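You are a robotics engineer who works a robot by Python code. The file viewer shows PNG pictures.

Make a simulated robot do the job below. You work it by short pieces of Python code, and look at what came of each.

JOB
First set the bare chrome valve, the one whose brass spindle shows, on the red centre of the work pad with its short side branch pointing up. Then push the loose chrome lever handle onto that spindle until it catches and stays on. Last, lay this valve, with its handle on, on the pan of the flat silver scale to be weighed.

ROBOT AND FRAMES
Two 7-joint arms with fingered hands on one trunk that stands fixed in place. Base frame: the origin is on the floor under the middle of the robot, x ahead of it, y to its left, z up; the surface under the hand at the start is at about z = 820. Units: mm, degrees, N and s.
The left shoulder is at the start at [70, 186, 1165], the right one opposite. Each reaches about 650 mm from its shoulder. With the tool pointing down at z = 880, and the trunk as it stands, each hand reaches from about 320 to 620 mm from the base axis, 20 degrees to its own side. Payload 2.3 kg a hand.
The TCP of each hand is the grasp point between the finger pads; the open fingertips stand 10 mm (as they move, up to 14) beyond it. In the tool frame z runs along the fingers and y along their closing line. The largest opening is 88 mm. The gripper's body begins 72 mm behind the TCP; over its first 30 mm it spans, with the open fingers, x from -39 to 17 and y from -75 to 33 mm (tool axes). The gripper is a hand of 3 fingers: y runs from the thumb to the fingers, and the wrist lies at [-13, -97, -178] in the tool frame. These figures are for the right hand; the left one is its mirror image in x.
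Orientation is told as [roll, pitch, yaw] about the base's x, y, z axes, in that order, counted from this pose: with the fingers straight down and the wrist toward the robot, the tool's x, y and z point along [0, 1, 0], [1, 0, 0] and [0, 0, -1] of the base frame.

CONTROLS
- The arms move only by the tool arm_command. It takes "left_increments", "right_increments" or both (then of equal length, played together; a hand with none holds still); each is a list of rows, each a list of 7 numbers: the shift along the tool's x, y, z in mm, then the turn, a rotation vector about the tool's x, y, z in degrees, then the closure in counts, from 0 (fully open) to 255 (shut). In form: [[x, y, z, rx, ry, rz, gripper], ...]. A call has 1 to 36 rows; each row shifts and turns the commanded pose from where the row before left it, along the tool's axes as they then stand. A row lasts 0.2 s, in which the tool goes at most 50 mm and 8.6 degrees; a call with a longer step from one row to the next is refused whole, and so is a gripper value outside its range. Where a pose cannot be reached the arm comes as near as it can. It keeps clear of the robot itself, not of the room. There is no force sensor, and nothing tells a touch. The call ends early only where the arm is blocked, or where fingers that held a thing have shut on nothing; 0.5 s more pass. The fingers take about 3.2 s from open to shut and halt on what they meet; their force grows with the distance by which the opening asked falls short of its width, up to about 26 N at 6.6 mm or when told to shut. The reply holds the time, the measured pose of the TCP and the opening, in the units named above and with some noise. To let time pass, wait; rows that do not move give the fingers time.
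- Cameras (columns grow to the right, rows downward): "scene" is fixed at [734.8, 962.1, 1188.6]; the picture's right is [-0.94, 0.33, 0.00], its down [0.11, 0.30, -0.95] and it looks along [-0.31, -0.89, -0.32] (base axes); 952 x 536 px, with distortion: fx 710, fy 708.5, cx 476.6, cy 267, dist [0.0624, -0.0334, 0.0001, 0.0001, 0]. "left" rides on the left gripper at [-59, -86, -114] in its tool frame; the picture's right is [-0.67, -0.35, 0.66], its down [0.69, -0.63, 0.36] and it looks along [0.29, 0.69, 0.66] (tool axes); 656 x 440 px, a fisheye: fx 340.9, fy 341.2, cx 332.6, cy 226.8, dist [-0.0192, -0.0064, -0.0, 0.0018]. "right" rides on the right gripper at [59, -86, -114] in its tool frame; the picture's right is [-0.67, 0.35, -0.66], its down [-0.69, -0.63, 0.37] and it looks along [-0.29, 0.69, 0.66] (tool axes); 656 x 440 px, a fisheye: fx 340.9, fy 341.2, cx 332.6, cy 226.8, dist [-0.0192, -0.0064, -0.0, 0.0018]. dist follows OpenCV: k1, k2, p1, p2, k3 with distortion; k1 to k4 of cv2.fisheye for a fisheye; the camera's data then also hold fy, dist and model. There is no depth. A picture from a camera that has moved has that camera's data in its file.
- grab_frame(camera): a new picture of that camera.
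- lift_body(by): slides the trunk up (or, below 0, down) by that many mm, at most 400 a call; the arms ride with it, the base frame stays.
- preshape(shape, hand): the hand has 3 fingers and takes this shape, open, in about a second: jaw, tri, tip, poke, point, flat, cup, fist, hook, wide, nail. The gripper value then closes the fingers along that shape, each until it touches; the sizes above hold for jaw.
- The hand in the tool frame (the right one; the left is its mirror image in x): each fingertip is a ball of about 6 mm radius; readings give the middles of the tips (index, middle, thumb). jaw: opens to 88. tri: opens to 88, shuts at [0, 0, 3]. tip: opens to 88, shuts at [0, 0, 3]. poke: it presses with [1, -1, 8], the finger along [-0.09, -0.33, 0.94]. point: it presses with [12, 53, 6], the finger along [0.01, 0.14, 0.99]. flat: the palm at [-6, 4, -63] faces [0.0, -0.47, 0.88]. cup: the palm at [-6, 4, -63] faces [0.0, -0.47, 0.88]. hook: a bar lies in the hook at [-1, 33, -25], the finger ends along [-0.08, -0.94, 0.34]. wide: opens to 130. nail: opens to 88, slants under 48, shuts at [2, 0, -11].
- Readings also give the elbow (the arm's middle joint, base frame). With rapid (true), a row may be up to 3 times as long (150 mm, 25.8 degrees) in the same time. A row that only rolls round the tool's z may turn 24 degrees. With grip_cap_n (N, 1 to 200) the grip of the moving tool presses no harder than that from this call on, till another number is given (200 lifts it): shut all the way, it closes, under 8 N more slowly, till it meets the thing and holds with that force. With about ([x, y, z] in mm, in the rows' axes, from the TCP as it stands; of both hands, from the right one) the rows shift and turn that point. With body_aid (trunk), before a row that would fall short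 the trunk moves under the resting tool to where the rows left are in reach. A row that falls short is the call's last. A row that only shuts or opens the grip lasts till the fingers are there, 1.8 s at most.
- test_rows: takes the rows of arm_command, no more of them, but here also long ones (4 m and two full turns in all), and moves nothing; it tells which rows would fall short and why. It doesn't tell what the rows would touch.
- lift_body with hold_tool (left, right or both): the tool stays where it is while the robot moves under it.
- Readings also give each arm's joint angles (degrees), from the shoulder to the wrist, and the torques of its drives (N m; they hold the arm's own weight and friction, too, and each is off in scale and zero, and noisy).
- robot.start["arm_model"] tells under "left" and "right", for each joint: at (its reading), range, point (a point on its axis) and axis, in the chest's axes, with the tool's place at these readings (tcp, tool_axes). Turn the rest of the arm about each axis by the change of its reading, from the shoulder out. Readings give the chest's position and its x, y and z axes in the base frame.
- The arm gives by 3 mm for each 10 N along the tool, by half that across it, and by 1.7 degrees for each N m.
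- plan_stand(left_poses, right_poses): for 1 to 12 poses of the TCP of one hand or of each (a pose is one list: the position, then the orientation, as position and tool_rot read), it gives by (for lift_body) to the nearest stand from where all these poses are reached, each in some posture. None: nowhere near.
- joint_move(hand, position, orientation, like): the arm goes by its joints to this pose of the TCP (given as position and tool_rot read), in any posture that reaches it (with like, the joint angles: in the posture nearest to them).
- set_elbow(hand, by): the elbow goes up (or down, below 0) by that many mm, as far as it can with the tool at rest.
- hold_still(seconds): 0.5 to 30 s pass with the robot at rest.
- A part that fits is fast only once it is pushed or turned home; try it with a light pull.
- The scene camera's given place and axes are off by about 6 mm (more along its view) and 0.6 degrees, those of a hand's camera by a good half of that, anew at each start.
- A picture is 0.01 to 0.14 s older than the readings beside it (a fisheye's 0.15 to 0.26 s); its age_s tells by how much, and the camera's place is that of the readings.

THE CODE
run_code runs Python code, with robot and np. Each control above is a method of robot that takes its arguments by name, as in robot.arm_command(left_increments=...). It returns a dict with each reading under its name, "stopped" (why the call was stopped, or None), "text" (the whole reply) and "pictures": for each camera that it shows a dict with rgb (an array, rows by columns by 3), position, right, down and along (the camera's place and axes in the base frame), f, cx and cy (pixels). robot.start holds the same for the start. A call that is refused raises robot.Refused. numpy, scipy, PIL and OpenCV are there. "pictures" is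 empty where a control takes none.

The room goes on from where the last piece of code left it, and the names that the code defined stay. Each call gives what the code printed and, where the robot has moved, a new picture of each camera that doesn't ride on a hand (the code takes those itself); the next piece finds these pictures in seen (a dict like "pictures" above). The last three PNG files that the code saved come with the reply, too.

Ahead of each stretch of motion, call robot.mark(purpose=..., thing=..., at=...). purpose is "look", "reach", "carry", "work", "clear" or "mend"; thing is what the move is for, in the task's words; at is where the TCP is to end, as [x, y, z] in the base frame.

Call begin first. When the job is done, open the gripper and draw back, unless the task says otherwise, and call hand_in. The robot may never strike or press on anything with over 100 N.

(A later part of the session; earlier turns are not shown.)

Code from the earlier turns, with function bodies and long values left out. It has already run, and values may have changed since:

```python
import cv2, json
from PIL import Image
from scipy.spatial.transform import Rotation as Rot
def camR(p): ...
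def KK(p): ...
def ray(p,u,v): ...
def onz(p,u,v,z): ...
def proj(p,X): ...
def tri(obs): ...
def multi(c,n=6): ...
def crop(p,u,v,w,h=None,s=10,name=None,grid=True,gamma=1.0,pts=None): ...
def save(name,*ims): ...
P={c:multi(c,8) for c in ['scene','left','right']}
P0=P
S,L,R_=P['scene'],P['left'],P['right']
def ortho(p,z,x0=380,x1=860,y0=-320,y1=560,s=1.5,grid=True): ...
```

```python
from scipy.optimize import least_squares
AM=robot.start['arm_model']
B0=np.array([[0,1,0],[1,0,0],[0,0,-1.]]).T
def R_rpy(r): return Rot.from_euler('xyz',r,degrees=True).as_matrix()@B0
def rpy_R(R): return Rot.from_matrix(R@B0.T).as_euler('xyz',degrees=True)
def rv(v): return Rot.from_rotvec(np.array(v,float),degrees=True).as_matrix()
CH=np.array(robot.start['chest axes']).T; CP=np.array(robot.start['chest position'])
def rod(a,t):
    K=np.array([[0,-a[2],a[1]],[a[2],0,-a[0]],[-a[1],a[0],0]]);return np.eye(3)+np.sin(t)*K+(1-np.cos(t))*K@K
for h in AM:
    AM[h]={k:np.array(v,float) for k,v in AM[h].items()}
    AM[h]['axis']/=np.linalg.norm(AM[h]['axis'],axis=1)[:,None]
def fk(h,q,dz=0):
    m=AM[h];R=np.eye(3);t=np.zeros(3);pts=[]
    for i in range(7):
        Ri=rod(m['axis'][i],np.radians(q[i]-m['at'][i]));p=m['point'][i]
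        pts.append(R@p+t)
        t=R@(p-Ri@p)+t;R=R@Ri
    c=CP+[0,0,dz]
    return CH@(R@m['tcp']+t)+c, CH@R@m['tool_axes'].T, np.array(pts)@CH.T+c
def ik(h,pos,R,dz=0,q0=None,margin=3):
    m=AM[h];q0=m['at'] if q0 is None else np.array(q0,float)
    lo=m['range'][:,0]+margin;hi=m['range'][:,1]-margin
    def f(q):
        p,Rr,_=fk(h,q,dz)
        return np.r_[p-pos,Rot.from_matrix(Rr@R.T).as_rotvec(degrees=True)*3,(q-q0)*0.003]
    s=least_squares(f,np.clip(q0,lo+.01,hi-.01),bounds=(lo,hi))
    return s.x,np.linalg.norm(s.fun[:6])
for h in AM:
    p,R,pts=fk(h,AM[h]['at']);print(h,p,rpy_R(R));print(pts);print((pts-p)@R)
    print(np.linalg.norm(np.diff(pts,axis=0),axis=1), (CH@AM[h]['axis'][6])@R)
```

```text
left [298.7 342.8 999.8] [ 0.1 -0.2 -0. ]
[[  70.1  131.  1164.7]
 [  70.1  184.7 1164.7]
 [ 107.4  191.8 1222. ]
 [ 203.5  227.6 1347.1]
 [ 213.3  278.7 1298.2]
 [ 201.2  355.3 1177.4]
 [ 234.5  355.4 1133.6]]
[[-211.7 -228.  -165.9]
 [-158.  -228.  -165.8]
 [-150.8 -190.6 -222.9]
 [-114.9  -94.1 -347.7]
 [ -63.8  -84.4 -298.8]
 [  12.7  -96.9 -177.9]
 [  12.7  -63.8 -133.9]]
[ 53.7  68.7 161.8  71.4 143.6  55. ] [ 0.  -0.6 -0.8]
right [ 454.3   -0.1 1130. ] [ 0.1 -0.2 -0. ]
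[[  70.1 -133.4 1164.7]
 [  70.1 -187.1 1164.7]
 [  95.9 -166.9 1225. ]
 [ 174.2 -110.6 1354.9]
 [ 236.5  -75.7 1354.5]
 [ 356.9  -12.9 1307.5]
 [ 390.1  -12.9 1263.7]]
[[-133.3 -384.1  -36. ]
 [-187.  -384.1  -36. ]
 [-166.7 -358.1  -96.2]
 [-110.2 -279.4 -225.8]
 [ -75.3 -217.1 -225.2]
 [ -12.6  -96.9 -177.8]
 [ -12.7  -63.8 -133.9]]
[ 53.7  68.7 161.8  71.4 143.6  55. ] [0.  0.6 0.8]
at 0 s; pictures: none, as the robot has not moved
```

```python
CP=np.array(robot.start['chest position'])+[4,3.4,-1.6]
key={'H2':('left',[563,168,850],[-22,0,93]),'H2pre':('left',[548,168,910],[-22,0,93]),'Hplace':('left',[520,65,850],[-22,0,-20]),
'V1':('left',[556,478,866],[39,0,-19]),'V2':('left',[571,473,860],[-35,0,71]),'Vplace1':('left',[555,150,872],[39,0,-20]),'Vplace2':('left',[555,150,872],[-65,0,70]),
'Vhold':('left',[563,172,850],[-25,0,-20]),'Rgrasp':('right',[520,65,850],[28,0,-20]),'Rpush':('right',[540,105,850],[28,0,-20]),'Rscale':('right',[560,-215,865],[28,0,-60])}
rng=np.random.default_rng(0)
for k,(h,p,o) in key.items():
    for dz in [0,-80,-160]:
        q,e=ik(h,np.array(p,float),R_rpy(o),dz)
        pts=fk(h,q,dz)[2]
        print(k,dz,q,round(e,1),'elbow',pts[3],'wrist',pts[5])
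print(robot.plan_stand(left_poses=[p+o for h,p,o in key.values() if h=='left'],right_poses=[p+o for h,p,o in key.values() if h=='right'])['text'])
for k,(h,p,o) in key.items(): print(k,robot.plan_stand(**{h+'_poses':[p+o]})['text'])
```

```text
H2 0 [ 75.3 -15.3  -3.7  12.  132.5  63.3 -42.6] 11.6 elbow [ 282.2  129.3 1084.8] wrist [ 474.3   74.8 1012.4]
H2 -80 [ 85.5  -4.7  64.9  26.1  68.2  82.9 -42.1] 0.0 elbow [ 299.   148.8 1055.8] wrist [ 489.7   67.1 1010.2]
H2 -160 [ 98.6  -0.8  64.3  35.7  74.6  90.7 -44.2] 0.0 elbow [ 301.5  164.  1027.4] wrist [ 489.7   67.1 1010.2]
H2pre 0 [ 87.8  -0.2  57.   40.5  73.4  81.7 -31.7] 0.0 elbow [ 302.2  168.1 1141.9] wrist [ 474.7   67.1 1070.2]
H2pre -80 [113.  -20.   -3.6  49.6 -35.4 -62.5 134.8] 0.0 elbow [ 281.5  111.2 1146.2] wrist [ 474.8   67.  1070.1]
H2pre -160 [122.1 -20.   -5.3  45.2 -28.3 -71.4 123.8] 0.0 elbow [ 269.1  111.9 1098.3] wrist [ 474.8   67.  1070.1]
Hplace 0 [ 91.6 -15.1 -26.8  55.1 -76.1  42.5 102.1] 0.0 elbow [ 298.2  138.5 1148.7] wrist [ 455.7  171.8 1010.1]
Hplace -80 [108.3 -19.  -26.7  69.  -80.5  47.9 106.9] 0.0 elbow [ 289.1  123.3 1132.7] wrist [ 455.7  171.8 1010.1]
Hplace -160 [121.8 -20.  -26.4  72.6 -90.7  52.9 117.9] 0.0 elbow [ 270.8  119.5 1100.6] wrist [ 455.7  171.8 1010.1]
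V1 0 [ 72.2  26.8 -35.1  12.  -91.7  18.9  76.2] 5.1 elbow [ 257.   303.2 1084.5] wrist [ 425.9  409.4 1011.9]
V1 -80 [ 94.5  17.9 -47.2  41.4 -76.5  28.1  59.6] 0.0 elbow [ 287.3  274.4 1084.2] wrist [ 431.1  413.  1012.2]
V1 -160 [106.2  14.2 -55.8  46.9 -86.2  35.7  70.2] 0.0 elbow [ 286.3  262.6 1051.1] wrist [ 431.1  413.1 1012.2]
V2 0 [ 71.3  29.5  -4.5  12.   14.  -11.4  50.5] 13.4 elbow [ 254.4  302.4 1077.8] wrist [421.  407.9 998.8]
V2 -80 [ 95.5  35.4   7.1  33.4 -27.3 -13.1  67.6] 0.0 elbow [ 263.6  318.3 1078.6] wrist [433.2 417.9 998.4]
V2 -160 [113.9  34.8  -1.   42.9 -27.8 -19.2  67. ] 0.0 elbow [ 255.   319.  1058.2] wrist [433.2 417.9 998.4]
Vplace1 0 [100.  -17.8  -0.9  64.7  72.   26.9 -94.9] 0.0 elbow [ 292.8  118.5 1178.2] wrist [ 429.    87.3 1018.3]
Vplace1 -80 [ 116.7  -10.4   12.3   76.3   76.    31.8 -109.2] 0.0 elbow [ 284.5  142.2 1163.9] wrist [ 429.    87.3 1018.3]
Vplace1 -160 [131.9 -20.    0.3  78.8 -63.5 -19.6  42.2] 0.0 elbow [ 249.5  109.8 1129.5] wrist [ 429.    87.2 1018.2]
Vplace2 0 [87.6 -3.6 13.9 75.3 28.6 65.3 55. ] 0.0 elbow [ 301.   168.2 1131.2] wrist [365.3 115.9 935.7]
Vplace2 -80 [108.1  -6.5  11.2  93.8  34.9  62.6  58.1] 0.0 elbow [ 296.7  157.8 1132.3] wrist [365.3 115.9 935.7]
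Vplace2 -160 [128.1 -15.7   4.6 104.   41.9  48.8  63.3] 0.0 elbow [ 261.3  124.5 1120.6] wrist [365.3 115.9 935.7]
Vhold 0 [  74.7    9.7  -20.6   12.  -104.    50.4  125.5] 16.3 elbow [ 284.7  234.5 1083.4] wrist [ 479.3  277.3 1009.6]
Vhold -80 [ 84.    8.8 -43.7  12.  -88.7  63.2 134.4] 2.0 elbow [ 294.8  238.7 1043.1] wrist [ 498.6  285.6 1005.9]
Vhold -160 [ 99.    3.3 -49.2  26.9 -87.3  71.6 134.1] 0.0 elbow [ 301.1  218.6 1023.8] wrist [ 501.5  286.6 1005.8]
Rgrasp 0 [ 91.8 -20.   22.9  56.6  59.   25.4 -25.5] 0.0 elbow [ 286.5  -97.1 1148.5] wrist [ 396.6    9.2 1001.1]
Rgrasp -80 [ 109.5  -15.8   30.8   71.2 -110.9  -27.8  146.1] 0.0 elbow [ 285.1 -110.2 1137. ] wrist [ 396.5    9.2 1001. ]
Rgrasp -160 [128.1 -20.   25.3  75.7 -76.3 -19.9 124.4] 0.0 elbow [ 253.5  -96.3 1117.3] wrist [ 396.5    9.2 1001. ]
Rpush 0 [ 64.4 -20.   89.9  23.6  31.8  38.6 -79.5] 4.2 elbow [ 260.9  -83.9 1073.7] wrist [ 413.1   45.1 1000.8]
Rpush -80 [ 96.6 -20.   41.1  46.7 -98.1 -34.9 118.7] 0.0 elbow [ 284.5  -91.3 1090.1] wrist [ 416.5   49.2 1001. ]
Rpush -160 [113.5 -20.   38.9  53.1 -77.  -35.6 108.8] 0.0 elbow [ 273.8  -92.  1070.5] wrist [ 416.5   49.2 1001. ]
Rscale 0 [ 96.3 -20.  -30.8  71.1  23.8   5.   70.8] 0.0 elbow [ 293.9 -116.6 1167.4] wrist [ 429.6 -178.4 1016. ]
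Rscale -80 [114.6 -19.5 -24.1  82.3  12.1   0.8  74.2] 0.0 elbow [ 281.7 -116.2 1155.3] wrist [ 429.6 -178.4 1016. ]
Rscale -160 [129.9 -16.9 -19.3  84.9   1.2  -9.1  77.4] 0.0 elbow [ 257.5 -124.5 1128.4] wrist [ 429.6 -178.4 1016. ]
by: None
H2 by: None
H2pre by: None
Hplace by: -100.0
V1 by: None
V2 by: None
Vplace1 by: 0.0
Vplace2 by: -100.0
Vhold by: None
Rgrasp by: -200.0
Rpush by: None
Rscale by: -100.0
at 0 s; pictures: scene
```

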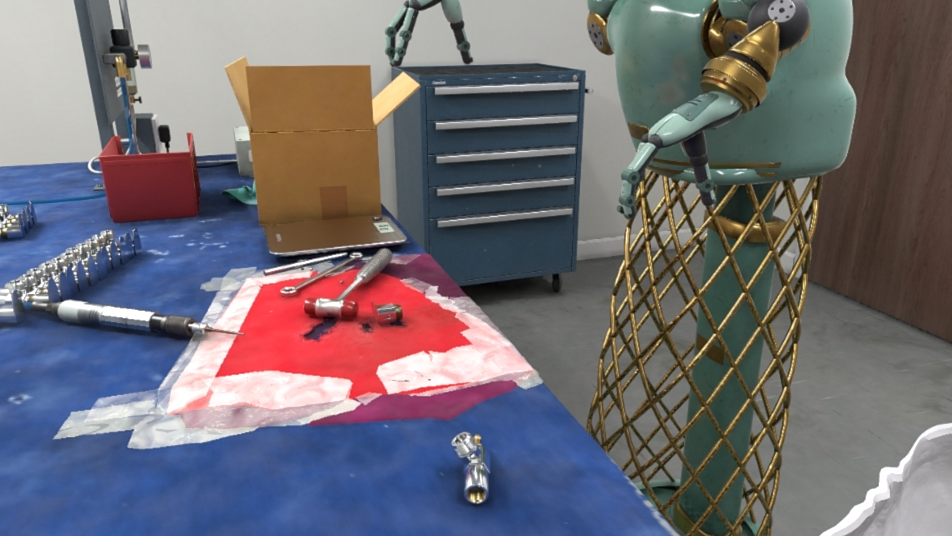

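```python
def state():
    return robot.grab_frame(camera='scene')
def pose(h,st=None):
    st=st or state(); return np.array(st[h+'_position'],float),R_rpy(st[h+'_tool_rot'])
def rows_between(p0,R0,p1,R1,n,g):
    w=Rot.from_matrix(R0.T@R1).as_rotvec(degrees=True); rows=[];R=R0
    for i in range(n):
        rows.append(list(R.T@(p1-p0)/n)+list(w/n)+[g]);R=R@rv(w/n)
    return rows
st=state();print(st.keys())
for k,(h,p,o) in key.items():
    p0,R0=pose(h,robot.start)
    r=robot.test_rows(**{h+'_increments':rows_between(p0,R0,np.array(p,float),R_rpy(o),16,0)})
    print(k,r['text'])
print(r.keys())
```

```text
dict_keys(['stopped', 'text', 'taken', 'pictures'])
H2 left hand would fall short: row 9, 16 (row 9: the arm would meet the robot's body; short by 11.0 mm and 3.0 degrees; the last pose is in reach with the trunk moved by -100.0 mm; with body_aid the robot looks for a place from which the rows are in reach)
left fingertips at the last pose, as now bent (base frame): [[564.0, 216.0, 850.0], [552.0, 217.0, 844.0], [564.0, 117.0, 849.0]]
H2pre left hand would fall short: row 9 (row 9: the arm would meet the robot's body; short by 9.0 mm and 3.0 degrees; another posture of the arm reaches the last pose; with body_aid the robot looks for a place from which the rows are in reach)
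left fingertips at the last pose, as now bent (base frame): [[549.0, 216.0, 910.0], [537.0, 216.0, 904.0], [549.0, 117.0, 909.0]]
Hplace every row is in reach
left fingertips at the last pose, as now bent (base frame): [[563.0, 43.0, 849.0], [568.0, 54.0, 843.0], [472.0, 81.0, 849.0]]
V1 left hand would fall short: row 16 (row 16: the arm is stretched; short by 10.0 mm and 1.0 degrees; the last pose is in reach with the trunk moved by -50.0 mm; with body_aid the robot looks for a place from which the rows are in reach)
left fingertips at the last pose, as now bent (base frame): [[600.0, 459.0, 861.0], [605.0, 469.0, 869.0], [507.0, 494.0, 865.0]]
V2 left hand would fall short: row 16 (row 16: the arm is stretched; short by 19.0 mm and 4.0 degrees; the last pose is in reach with the trunk moved by -100.0 mm; with body_aid the robot looks for a place from which the rows are in reach)
left fingertips at the last pose, as now bent (base frame): [[590.0, 517.0, 862.0], [580.0, 521.0, 853.0], [554.0, 425.0, 859.0]]
Vplace1 left hand would fall short: row 10 (row 10: the arm would meet the robot's body; short by 9.0 mm and 1.0 degrees; another posture of the arm reaches the last pose; with body_aid the robot looks for a place from which the rows are in reach)
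left fingertips at the last pose, as now bent (base frame): [[599.0, 130.0, 867.0], [604.0, 141.0, 875.0], [507.0, 167.0, 871.0]]
Vplace2 every row is in reach
left fingertips at the last pose, as now bent (base frame): [[574.0, 194.0, 876.0], [569.0, 196.0, 863.0], [537.0, 102.0, 871.0]]
Vhold left hand would fall short: row 15, 16 (row 15: the arm is stretched; short by 6.0 mm and 1.0 degrees; the last pose is in reach with the trunk moved by -150.0 mm; with body_aid the robot looks for a place from which the rows are in reach)
left fingertips at the last pose, as now bent (base frame): [[606.0, 149.0, 850.0], [611.0, 160.0, 843.0], [514.0, 188.0, 849.0]]
Rgrasp every row is in reach
right fingertips at the last pose, as now bent (base frame): [[567.0, 53.0, 851.0], [564.0, 42.0, 843.0], [473.0, 82.0, 849.0]]
Rpush right hand would fall short: row 16 (row 16: joint 2 at its end (1 is at the shoulder); short by 10.0 mm and 1.0 degrees; the last pose is in reach with the trunk moved by -50.0 mm; with body_aid the robot looks for a place from which the rows are in reach)
right fingertips at the last pose, as now bent (base frame): [[587.0, 93.0, 851.0], [584.0, 82.0, 843.0], [492.0, 122.0, 849.0]]
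Rscale every row is in reach
right fingertips at the last pose, as now bent (base frame): [[589.0, -255.0, 866.0], [579.0, -262.0, 858.0], [535.0, -172.0, 864.0]]
dict_keys(['stopped', 'text', 'every row is in reach', 'right fingertips at the last pose, as now bent (base frame)', 'pictures'])
at 0 s; pictures: scene
```

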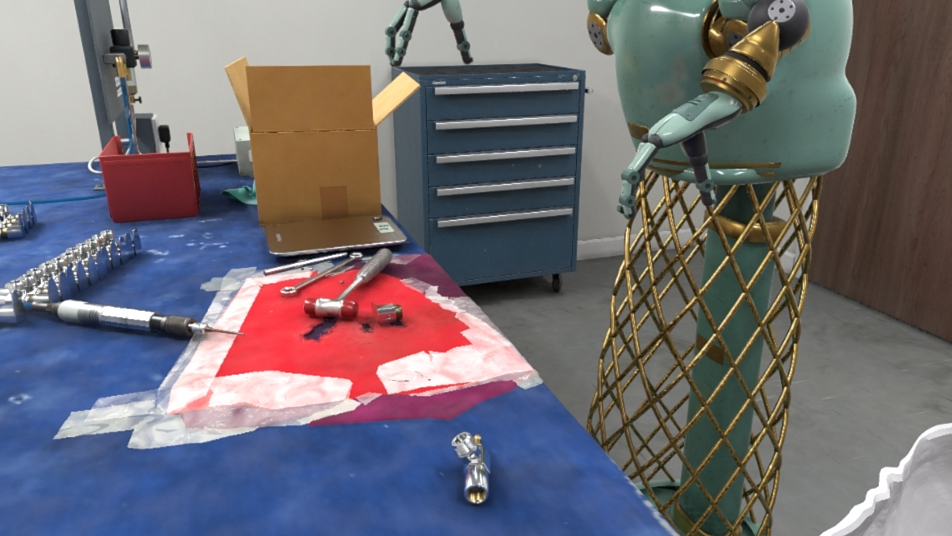

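```python
from scipy.interpolate import CubicSpline, PchipInterpolator
from scipy.spatial.transform import RotationSpline, Slerp
LAST=robot.start; G={'left':0,'right':0}
def pose(h,st=None):
    st=st or LAST; return np.array(st[h+'_position'],float),R_rpy(st[h+'_tool_rot'])
def toR(o): 
    o=np.array(o,float); return o if o.shape==(3,3) else R_rpy(o)
def dense(h,wps,start=None,vmax=35,wmax=7):
    p0,R0=start or pose(h)
    ps=[p0]+[np.array(w[0],float) for w in wps];Rs=[R0]
    for w in wps: Rs.append(Rs[-1] if w[1] is None else toR(w[1]))
    d=[max(np.linalg.norm(ps[i+1]-ps[i])/vmax,Rot.from_matrix(Rs[i].T@Rs[i+1]).magnitude()*57.3/wmax,1e-3) for i in range(len(wps))]
    t=np.r_[0,np.cumsum(d)];tt=np.linspace(0,t[-1],400)
    Pp=PchipInterpolator(t,np.array(ps))(tt)
    E=np.unwrap(np.array([rpy_R(R) for R in Rs]),period=360,axis=0)
    Ee=PchipInterpolator(t,E)(tt)
    Rr=Rot.from_euler('xyz',Ee,degrees=True)
    ds=np.maximum(np.linalg.norm(np.diff(Pp,axis=0),axis=1)/vmax,(Rr[:-1].inv()*Rr[1:]).magnitude()*57.3/wmax)+1e-9
    return Pp,Ee,np.r_[0,np.cumsum(ds)]
def mkrows(h,wps,g=None,n=None,start=None,vmax=35,wmax=7,gspan=(0,.8)):
    Pp,Ee,s=dense(h,wps,start,vmax,wmax)
    n=n or max(1,int(np.ceil(s[-1]+(2 if s[-1]>2 else 0.6))))
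    v=np.minimum(1,np.minimum(np.arange(1,n+1),np.arange(n,0,-1))/3.)
    u=np.r_[0,np.cumsum(v)]/v.sum()*s[-1]
    Ps=np.array([np.interp(u,s,Pp[:,i]) for i in range(3)]).T;Es=np.array([np.interp(u,s,Ee[:,i]) for i in range(3)]).T
    g0=G[h];g=g0 if g is None else g;rows=[]
    for i in range(n):
        Ra,Rb=R_rpy(Es[i]),R_rpy(Es[i+1]);f=np.clip(((i+1)/n-gspan[0])/(gspan[1]-gspan[0]),0,1)
        rows.append([float(x) for x in np.r_[Ra.T@(Ps[i+1]-Ps[i]),Rot.from_matrix(Ra.T@Rb).as_rotvec(degrees=True),round(g0+(g-g0)*f)]])
    return rows
def show(r=None,hs=('left','right')):
    r=r or LAST
    print('t',r['t'],'stopped',r['stopped'],'chest z',r['chest position'][2])
    for h in hs: print(h,r[h+'_position'],r[h+'_tool_rot'],'w',r[h+'_width'],'tips',r[h+'_fingertips'],'\n   q',r[h+'_joint angles'],'tau',r[h+'_joint torques'])
def test(**kw):
    r=robot.test_rows(**{h+'_increments':v for h,v in kw.items()});print(r['text']);return 'fall short' not in r['text']
LOG=[]
def run(left=None,right=None,quiet=False,**kw):
    global LAST
    a={}
    if left is not None:a['left_increments']=left;G['left']=left[-1][6]
    if right is not None:a['right_increments']=right;G['right']=right[-1][6]
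    r=robot.arm_command(**a,**kw);LAST=r;LOG.append({k:v for k,v in r.items() if k!='pictures'})
    if r['stopped'] or 'short' in r['text']: print(r['text'])
    elif not quiet: show(r,[h for h in('left','right') if h+'_increments' in a])
    return r
rl=mkrows('left',[([480,270,1035],[-15,0,30]),([545,168,1055],[-22,0,93])],g=120)
rr=mkrows('right',[([460,-70,1080],[28,0,-20])],g=120,n=len(rl))
print(len(rl));test(left=rl,right=rr)
```

```text
17
left hand would fall short: row 10, 11, 12, 13, 14, 15, 16 (row 10: the arm would meet the robot's body; short by 16.0 mm and 7.0 degrees; another posture of the arm reaches the last pose; with body_aid the robot looks for a place from which the rows are in reach)
left fingertips at the last pose, as now bent (base frame): [[546.0, 216.0, 1055.0], [533.0, 216.0, 1049.0], [546.0, 117.0, 1054.0]]
right fingertips at the last pose, as now bent (base frame): [[507.0, -82.0, 1080.0], [504.0, -94.0, 1073.0], [412.0, -53.0, 1079.0]]
at 0 s; pictures: scene
```

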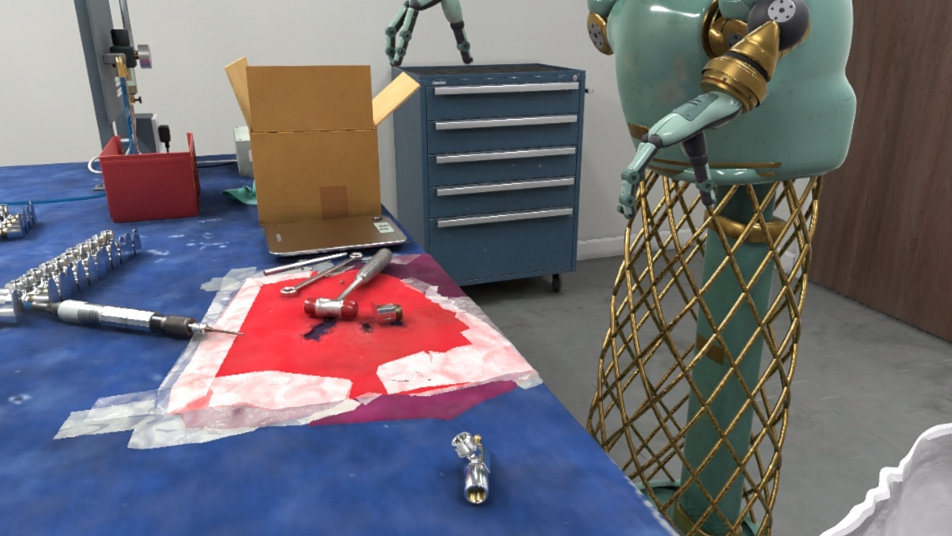

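```python
def t1(h,wps,**kw):
    rows=mkrows(h,wps,**kw)
    r=robot.test_rows(**{h+'_increments':rows});print(len(rows),r['text'].split('\n')[0][:260]);return rows
E=([545,168,1055],[-22,0,93])
for via in [[([430,340,1030],[-22,0,93])],[([480,340,1030],[-22,0,93])],[([450,300,1030],[-22,0,70])],[([450,300,1030],[0,0,70])],[([480,300,1030],[-35,-20,50])],[([520,280,1030],[-45,0,50])],[([540,250,1030],[-22,0,30])],[([450,300,1030],[0,20,70])]]:
    print(via);t1('left',via);t1('left',via+[E])
```

```text
[([430, 340, 1030], [-22, 0, 93])]
16 every row is in reach
23 left hand would fall short: row 14, 23 (row 14: the arm would meet the robot's body; short by 6.0 mm and 3.0 degrees; another posture of the arm reaches the last pose; with body_aid the robot looks for a place from which the rows are in reach)
[([480, 340, 1030], [-22, 0, 93])]
16 every row is in reach
22 left hand would fall short: row 20 (row 20: the arm would meet the other arm; short by 6.0 mm and 0.0 degrees; another posture of the arm reaches the last pose; with body_aid the robot looks for a place from which the rows are in reach)
[([450, 300, 1030], [-22, 0, 70])]
13 every row is in reach
18 left hand would fall short: row 16 (row 16: the arm would meet the robot's body; short by 4.0 mm and 0.0 degrees; another posture of the arm reaches the last pose; with body_aid the robot looks for a place from which the rows are in reach)
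[([450, 300, 1030], [0, 0, 70])]
13 every row is in reach
17 left hand would fall short: row 16 (row 16: the arm would meet the other arm; short by 20.0 mm and 4.0 degrees; another posture of the arm reaches the last pose; with body_aid the robot looks for a place from which the rows are in reach)
[([480, 300, 1030], [-35, -20, 50])]
11 every row is in reach
19 left hand would fall short: row 13 (row 13: the arm would meet the robot's body; short by 15.0 mm and 5.0 degrees; another posture of the arm reaches the last pose; with body_aid the robot looks for a place from which the rows are in reach)
[([520, 280, 1030], [-45, 0, 50])]
12 every row is in reach
20 left hand would fall short: row 14 (row 14: the arm would meet the robot's body; short by 4.0 mm and 2.0 degrees; another posture of the arm reaches the last pose; with body_aid the robot looks for a place from which the rows are in reach)
[([540, 250, 1030], [-22, 0, 30])]
10 every row is in reach
19 left hand would fall short: row 11, 12, 13, 14, 15, 16, 17, 18 (row 11: the arm would meet the robot's body; short by 5.0 mm and 3.0 degrees; another posture of the arm reaches the last pose; with body_aid the robot looks for a place from which the rows are in
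[([450, 300, 1030], [0, 20, 70])]
13 left hand would fall short: row 11, 12, 13 (row 11: joint 2, 7 at its end (1 is at the shoulder); short by 15.0 mm and 7.0 degrees; another posture of the arm reaches the last pose; with body_aid the robot looks for a place from which the rows are in reach)
19 left hand would fall short: row 11, 12, 13, 14, 15, 16, 17, 18, 19 (row 11: joint 2, 7 at its end (1 is at the shoulder); short by 21.0 mm and 7.0 degrees; another posture of the arm reaches the last pose; with body_aid the robot looks for a place from which t
at 0 s; pictures: scene
```

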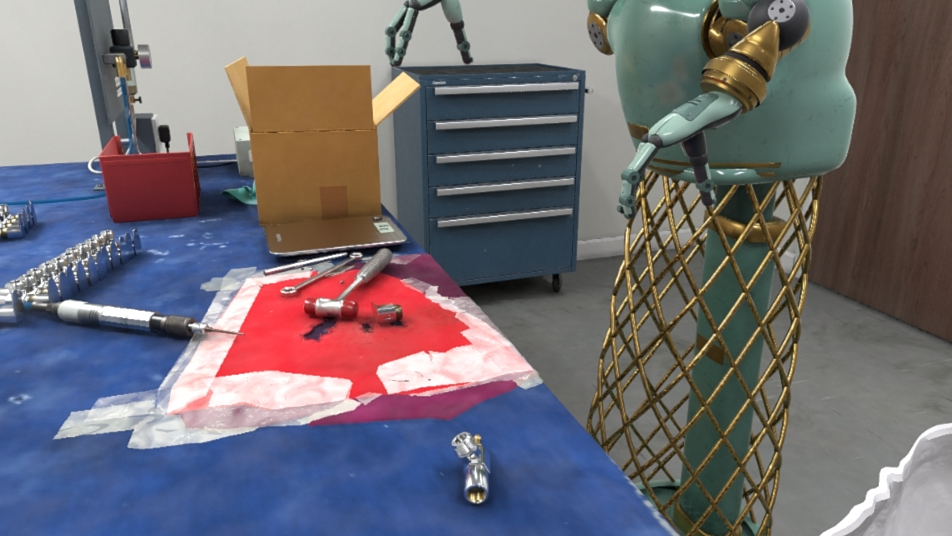

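```python
rl=mkrows('left',[([485,335,1030],[-22,0,85]),([545,168,1055],[-22,0,93])],g=120)
rr=mkrows('right',[([460,-70,1080],[28,0,-20])],g=120,n=len(rl))
print(len(rl));test(left=rl,right=rr)
def chain(start,wps,g=120):
    rows=[];p0,R0=start
    for p,o,n in wps:
        p=np.array(p,float);R=toR(o);rows+=rows_between(p0,R0,p,R,n,g);p0,R0=p,R
    return rows
ex=chain((np.array([545,168,1055.]),R_rpy([-22,0,93])),[([563,168,990],[-22,0,93],1),([560,168,1030],[-22,0,93],1),([525,70,1030],[-22,0,-20],8),([525,70,990],[-22,0,-20],1)])
test(left=rl+ex,right=rr+[[0,0,0,0,0,0,120]]*len(ex))
```

```text
20
every row is in reach
left fingertips at the last pose, as now bent (base frame): [[546.0, 216.0, 1055.0], [534.0, 216.0, 1049.0], [547.0, 117.0, 1054.0]]
right fingertips at the last pose, as now bent (base frame): [[507.0, -82.0, 1080.0], [504.0, -94.0, 1073.0], [412.0, -53.0, 1079.0]]
every row is in reach
left fingertips at the last pose, as now bent (base frame): [[568.0, 47.0, 990.0], [573.0, 59.0, 984.0], [477.0, 86.0, 989.0]]
right fingertips at the last pose, as now bent (base frame): [[507.0, -82.0, 1080.0], [504.0, -94.0, 1073.0], [412.0, -53.0, 1079.0]]
at 0 s; pictures: scene
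```

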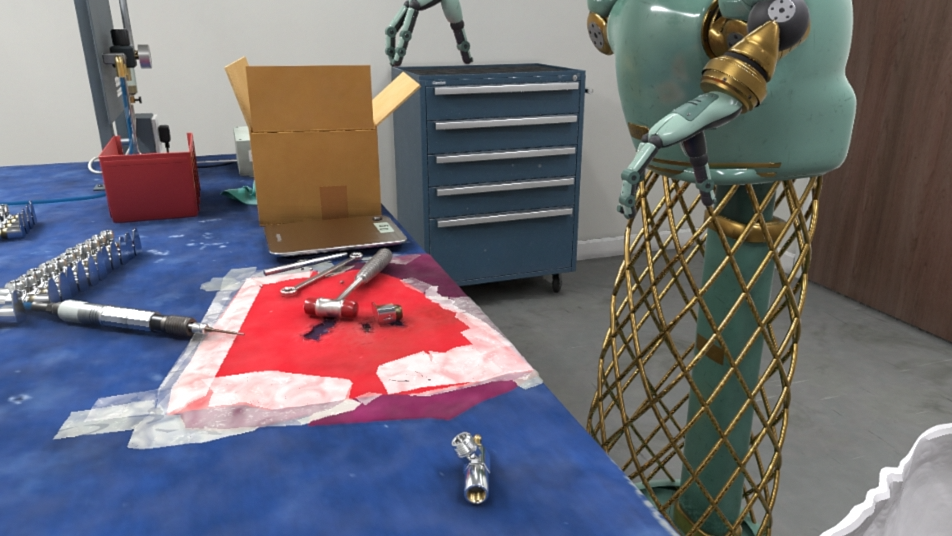

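```python
VIEWS=[]
def snap(tag,cams=('left','right','scene'),n=6):
    out={}
    for c in cams:
        p=multi(c,n);p['cam']=c;p['tag']=tag
        p['st']={k:v for k,v in LAST.items() if k not in('pictures','arm_model')}
        VIEWS.append(p);out[c]=p
    return out
for c in P0: 
    P0[c]['cam']=c;P0[c]['tag']='start';P0[c]['st']={k:v for k,v in robot.start.items() if k not in('pictures','arm_model')};VIEWS.append(P0[c])
def big(p,s=2): return np.array(Image.fromarray(p['rgb']).resize((int(p['rgb'].shape[1]*s),int(p['rgb'].shape[0]*s)),Image.BICUBIC))
robot.mark(purpose='reach',thing='loose chrome lever handle',at=[545,168,1055])
r=run(left=rl,right=rr)
P1=snap('high')
save('a.png',big(P1['left']));save('b.png',big(P1['right']))
print(r['left_elbow'],r['right_elbow'])
```

```text
t 5.2 stopped None chest z 1165.1
left [543.9, 165.2, 1053.4] [-22.3, -0.2, 93.0] w 46.2 tips [[-4.8, 29.3, 4.0], [9.3, 29.3, 3.0], [0.0, -30.5, 1.4]] 
   q [123.5, -17.5, 2.7, 52.2, -38.0, -68.6, 131.1] tau [7.12, 1.15, -0.78, -2.3, -0.32, -0.11, 0.0]
right [457.7, -71.2, 1081.2] [28.1, 0.0, -20.2] w 46.0 tips [[5.4, 29.1, 2.6], [-9.3, 30.1, 3.5], [0.9, -30.1, 3.1]] 
   q [159.7, -6.0, 11.0, 115.6, -19.3, 2.3, 62.5] tau [5.9, 1.13, -0.59, -2.48, 0.02, 0.42, 0.0]
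[262.2, 117.2, 1265.6] [168.7, -157.5, 1369.9]
at 5 s; pictures: scene, a.png, b.png
```

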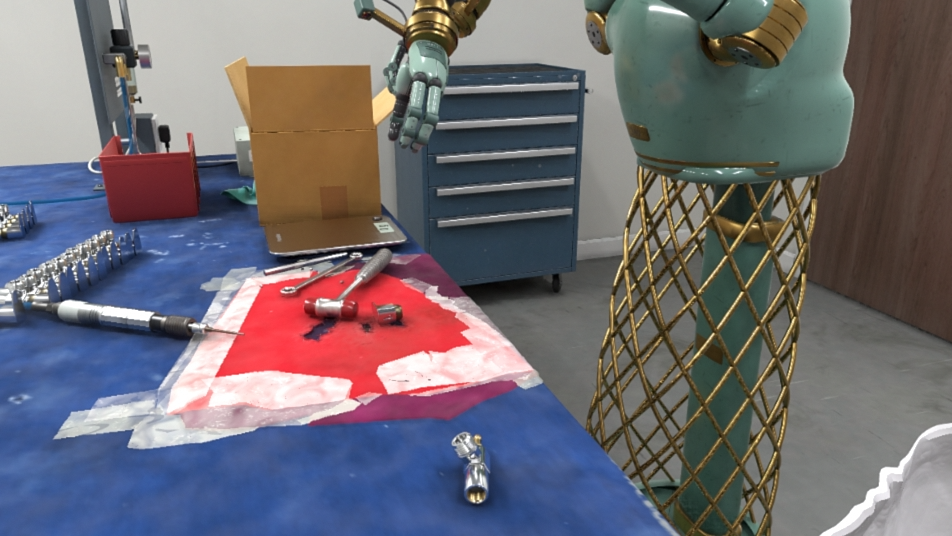

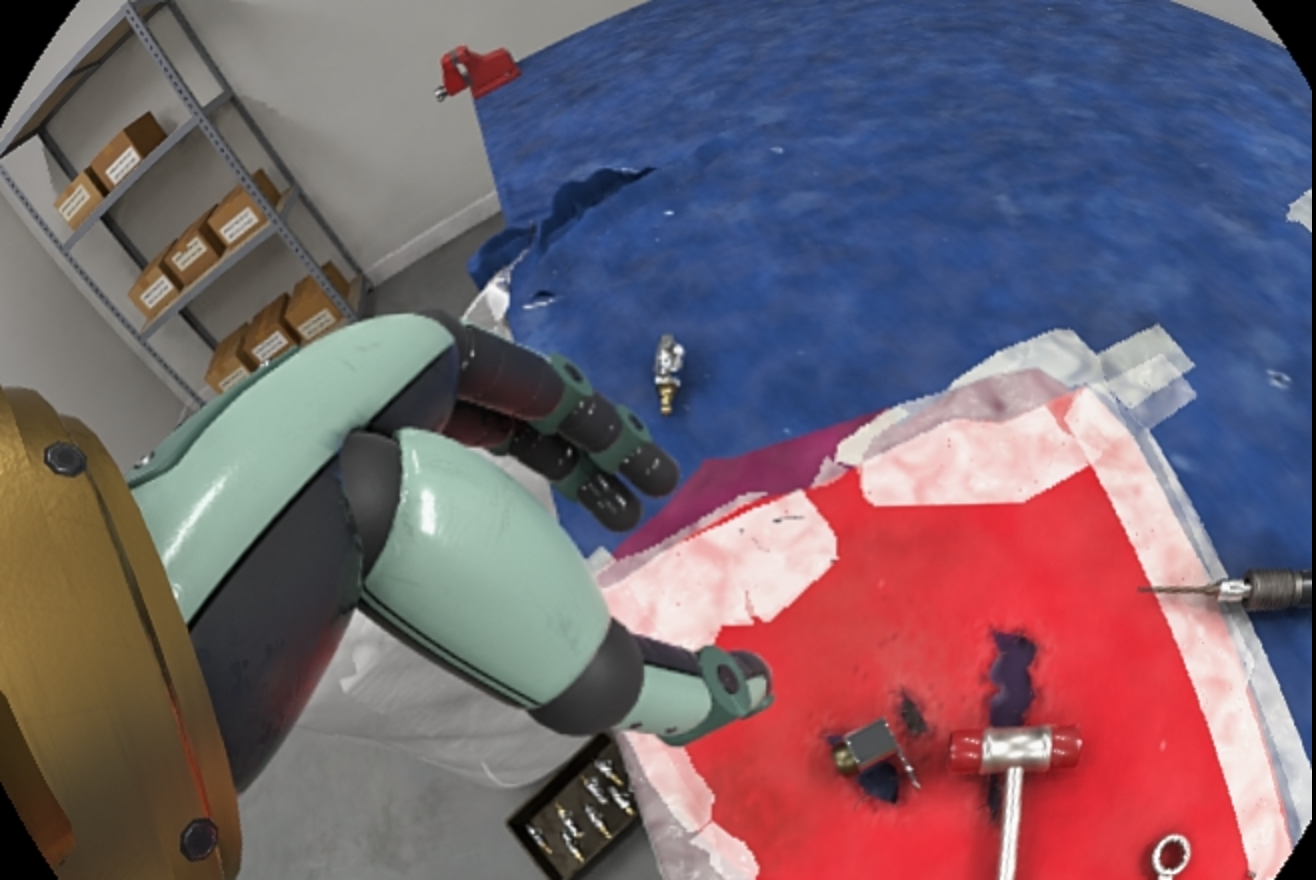

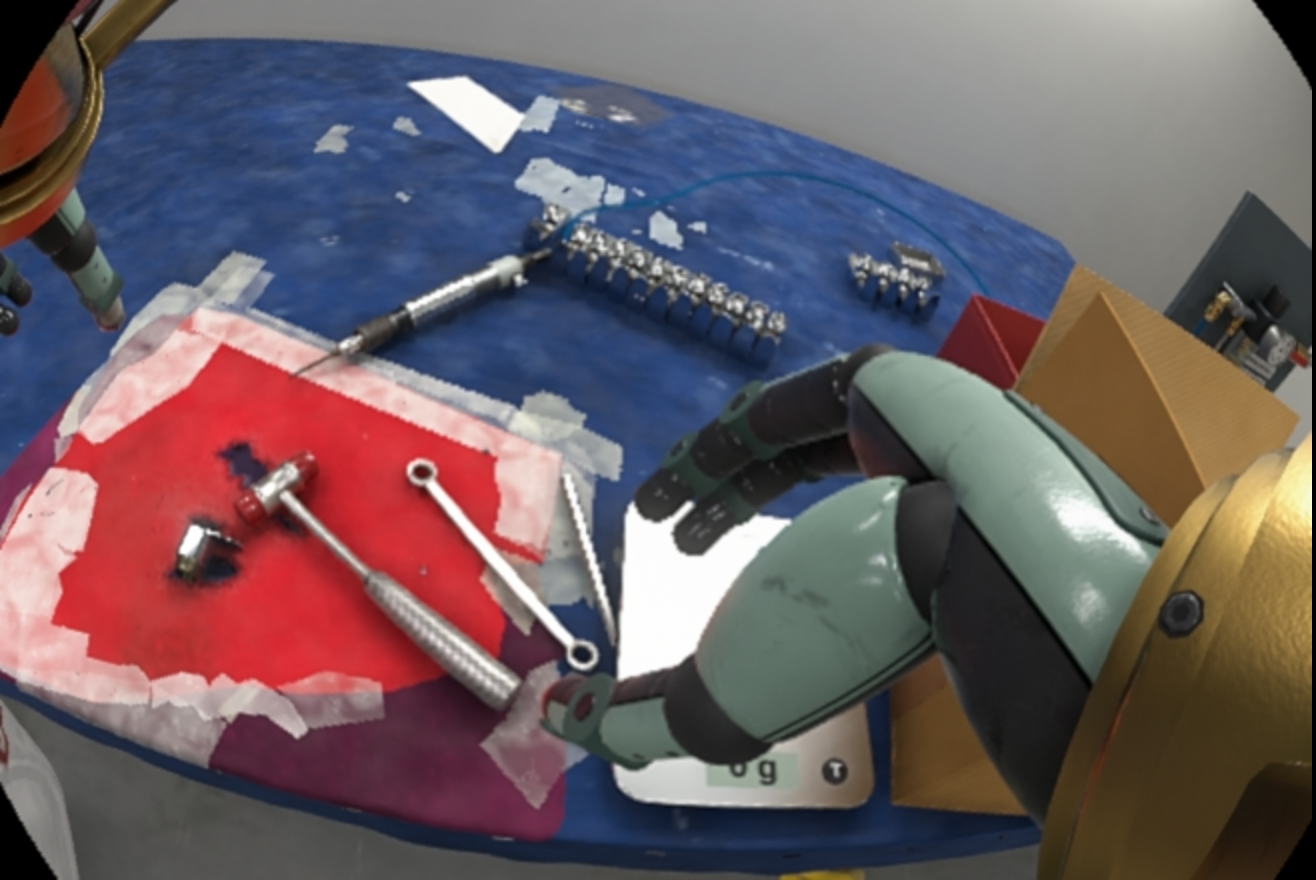

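```python
robot.mark(purpose='reach',thing='loose chrome lever handle',at=[544,165,913])
LAST=robot.lift_body(by=-140);show()
P2=snap('preH')
save('a.png',big(P2['left']));save('b.png',big(P2['right']))
```

```text
t 7.4 stopped None chest z 1025.4
left [544.3, 167.4, 915.2] [-22.3, -0.2, 93.0] w 46.2 tips [[-4.8, 29.3, 4.0], [9.3, 29.3, 3.0], [0.0, -30.5, 1.4]] 
   q [123.4, -17.3, 2.8, 51.8, -38.1, -68.8, 130.9] tau [7.0, 0.62, -0.91, -2.18, -0.39, 0.05, 0.08]
right [458.8, -70.0, 939.7] [28.1, 0.0, -20.2] w 46.0 tips [[5.4, 29.1, 2.6], [-9.3, 30.1, 3.5], [0.9, -30.1, 3.1]] 
   q [159.6, -5.9, 11.3, 115.2, -14.7, 1.9, 57.9] tau [6.14, 0.77, -0.99, -2.09, 0.01, 0.66, 0.05]
at 7 s; pictures: scene, a.png, b.png
```

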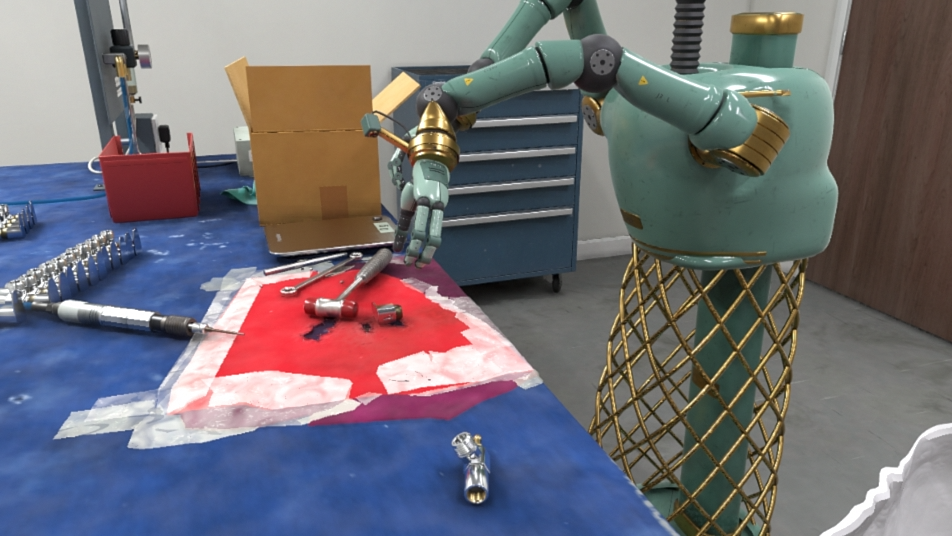

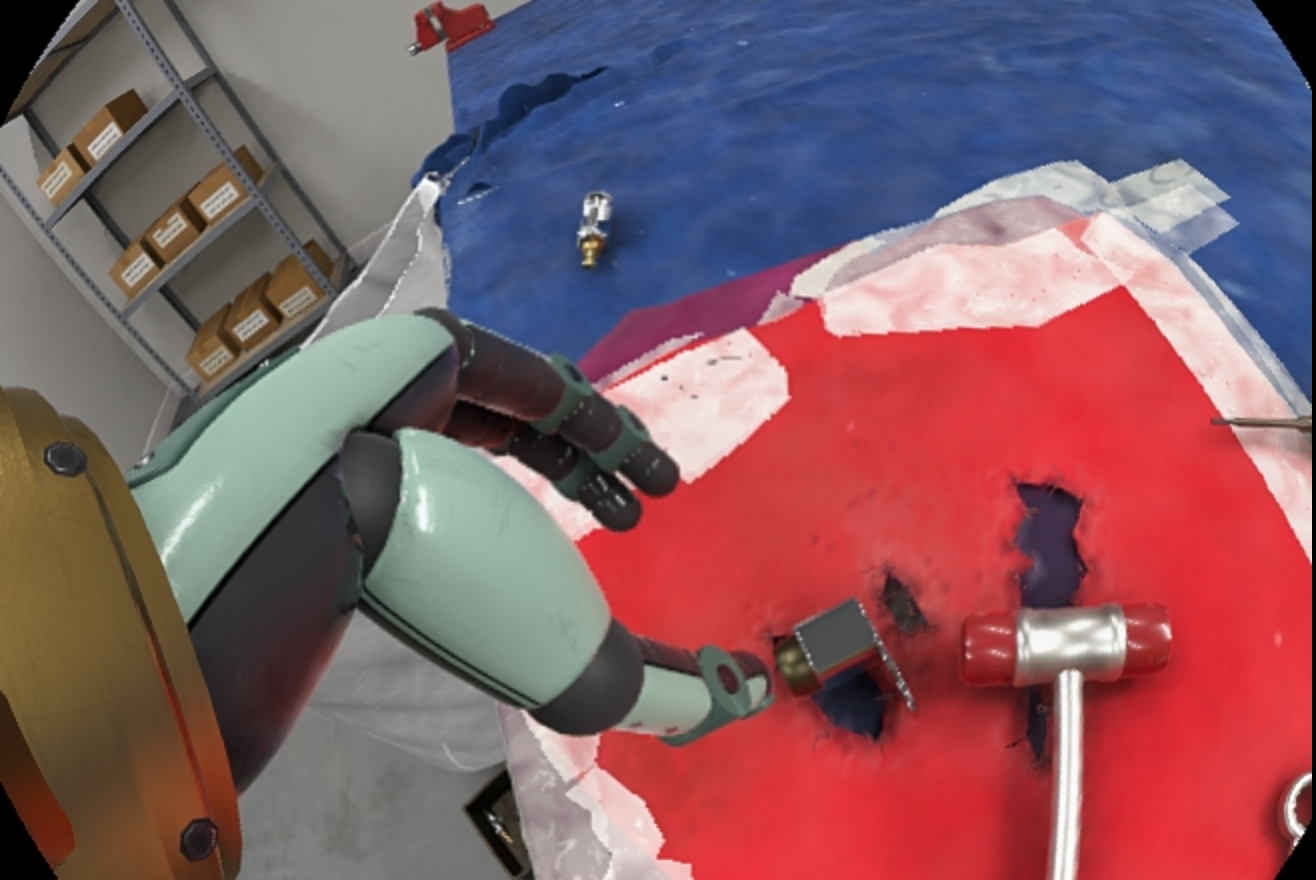

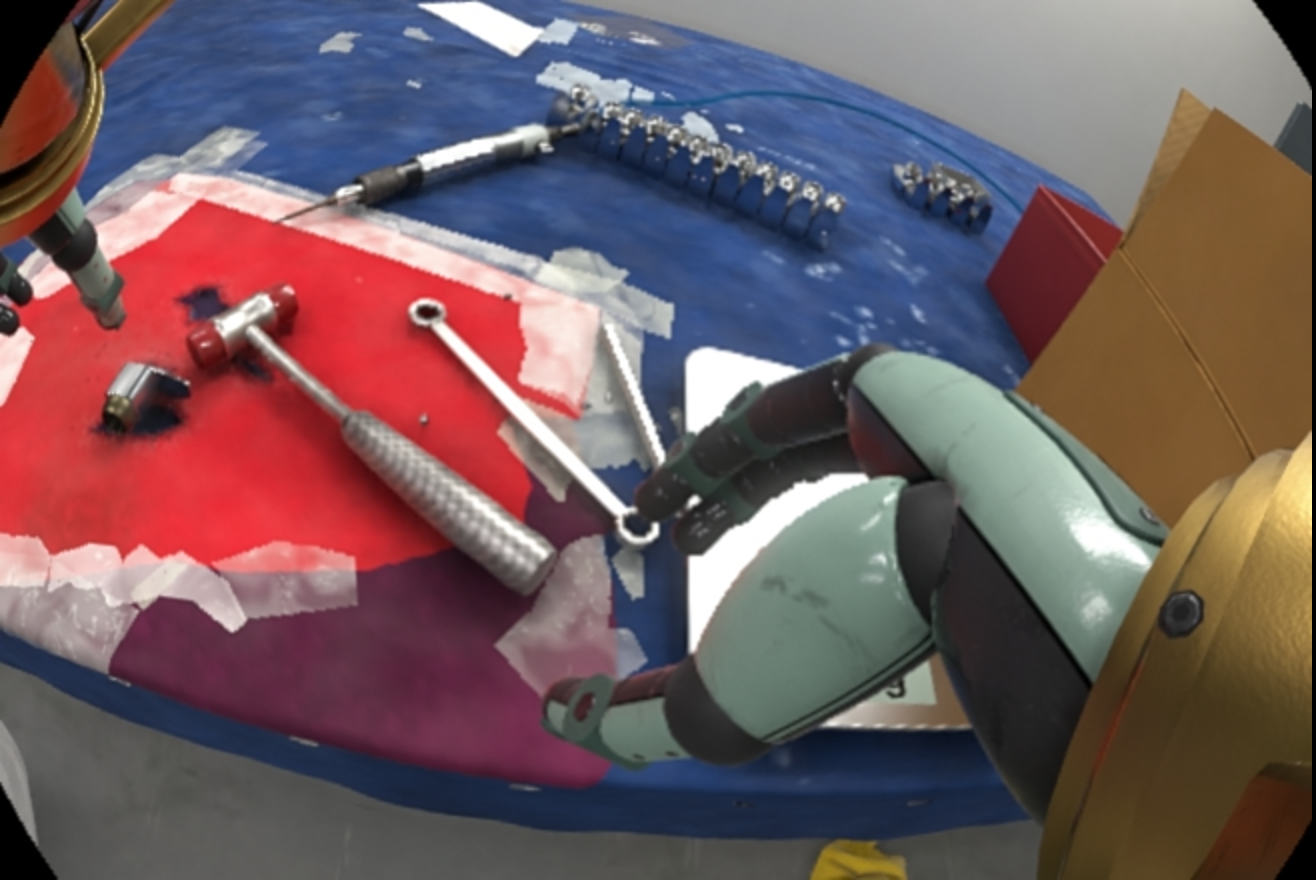

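```python
np.set_printoptions(precision=2,suppress=True,linewidth=160)
for i in range(3):
    p=robot.grab_frame(camera='left')['pictures']['left'];print(p['position'],p['along']*100)
for v in VIEWS:
    if v['cam']!='scene':
        p,R=pose(v['cam'],v['st']);print(v['cam'],v['tag'],R.T@(v['position']-p),(camR(v)@R).ravel()*100)
        pf,Rf,_=fk(v['cam'],v['st'][v['cam']+'_joint angles'],v['st']['chest position'][2]-1165);print('   fk-read',pf-p,v['st']['chest position'])
save('a.png',crop(P2['left'],422,327,90,s=10),crop(P2['right'],72,198,64,s=14))
L2=P2['left'];R2=P2['right']
def tipsW(h,st=None):
    st=st or LAST;p,R=pose(h,st);return p+np.array(st[h+'_fingertips'])@R.T
def sph(p,c,r=6,n=24):
    d=c-p['position'];d/=np.linalg.norm(d);a=np.cross(d,[0.3,0.2,1]);a/=np.linalg.norm(a);b=np.cross(d,a)
    t=np.linspace(0,2*np.pi,n,endpoint=False);return c+r*(np.outer(np.cos(t),a)+np.outer(np.sin(t),b))
def tipc(p,h): return np.vstack([sph(p,c) for c in tipsW(h,p['st'])])
save('b.png',crop(L2,340,290,130,170,s=6,pts=tipc(L2,'left')),crop(R2,320,305,130,170,s=6,pts=tipc(R2,'right')))
save('c.png',crop(R2,35,150,70,s=10,pts=tipc(R2,'left')),crop(P2['scene'],415,245,70,s=10,pts=tipc(P2['scene'],'left')))
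```

```text
[ 559.    82.6 1041.7] [ -5.15  69.56 -71.65]
[ 559.    82.6 1041.7] [ -5.15  69.56 -71.65]
[ 559.    82.6 1041.7] [ -5.15  69.56 -71.65]
left start [ -58.4  -87.3 -113.6] [-66.83 -34.93  65.69  68.66 -62.94  36.38  28.65  69.41  66.04]
   fk-read [ 0.18 -0.27  0.11] [4.8, 1.5, 1165.0]
right start [  60.1   -84.9  -113.86] [-67.12  34.77 -65.46 -68.43 -63.02  36.7  -28.49  69.43  66.09]
   fk-read [-0.05  0.3  -0.23] [4.8, 1.5, 1165.0]
left high [ -57.1   -83.28 -113.84] [-66.9  -34.86  65.65  68.6  -62.93  36.51  28.57  69.47  66.02]
   fk-read [-1.04  3.51  1.17] [5.2, -1.4, 1165.1]
right high [  58.79  -83.96 -110.76] [-66.92  34.85 -65.63 -68.58 -62.94  36.52 -28.57  69.46  66.03]
   fk-read [-0.33  2.03 -0.77] [5.2, -1.4, 1165.1]
left preH [ -57.59  -85.01 -113.43] [-66.92 -34.73  65.68  68.56 -62.97  36.54  28.67  69.48  65.95]
   fk-read [-0.76  1.82  0.51] [5.0, -0.0, 1025.4]
right preH [  59.18  -84.37 -113.39] [-67.04  34.94 -65.46 -68.51 -63.03  36.5  -28.51  69.32  66.19]
   fk-read [-0.7   2.11  1.75] [5.0, -0.0, 1025.4]
at 7 s; pictures: a.png, b.png, c.png
```

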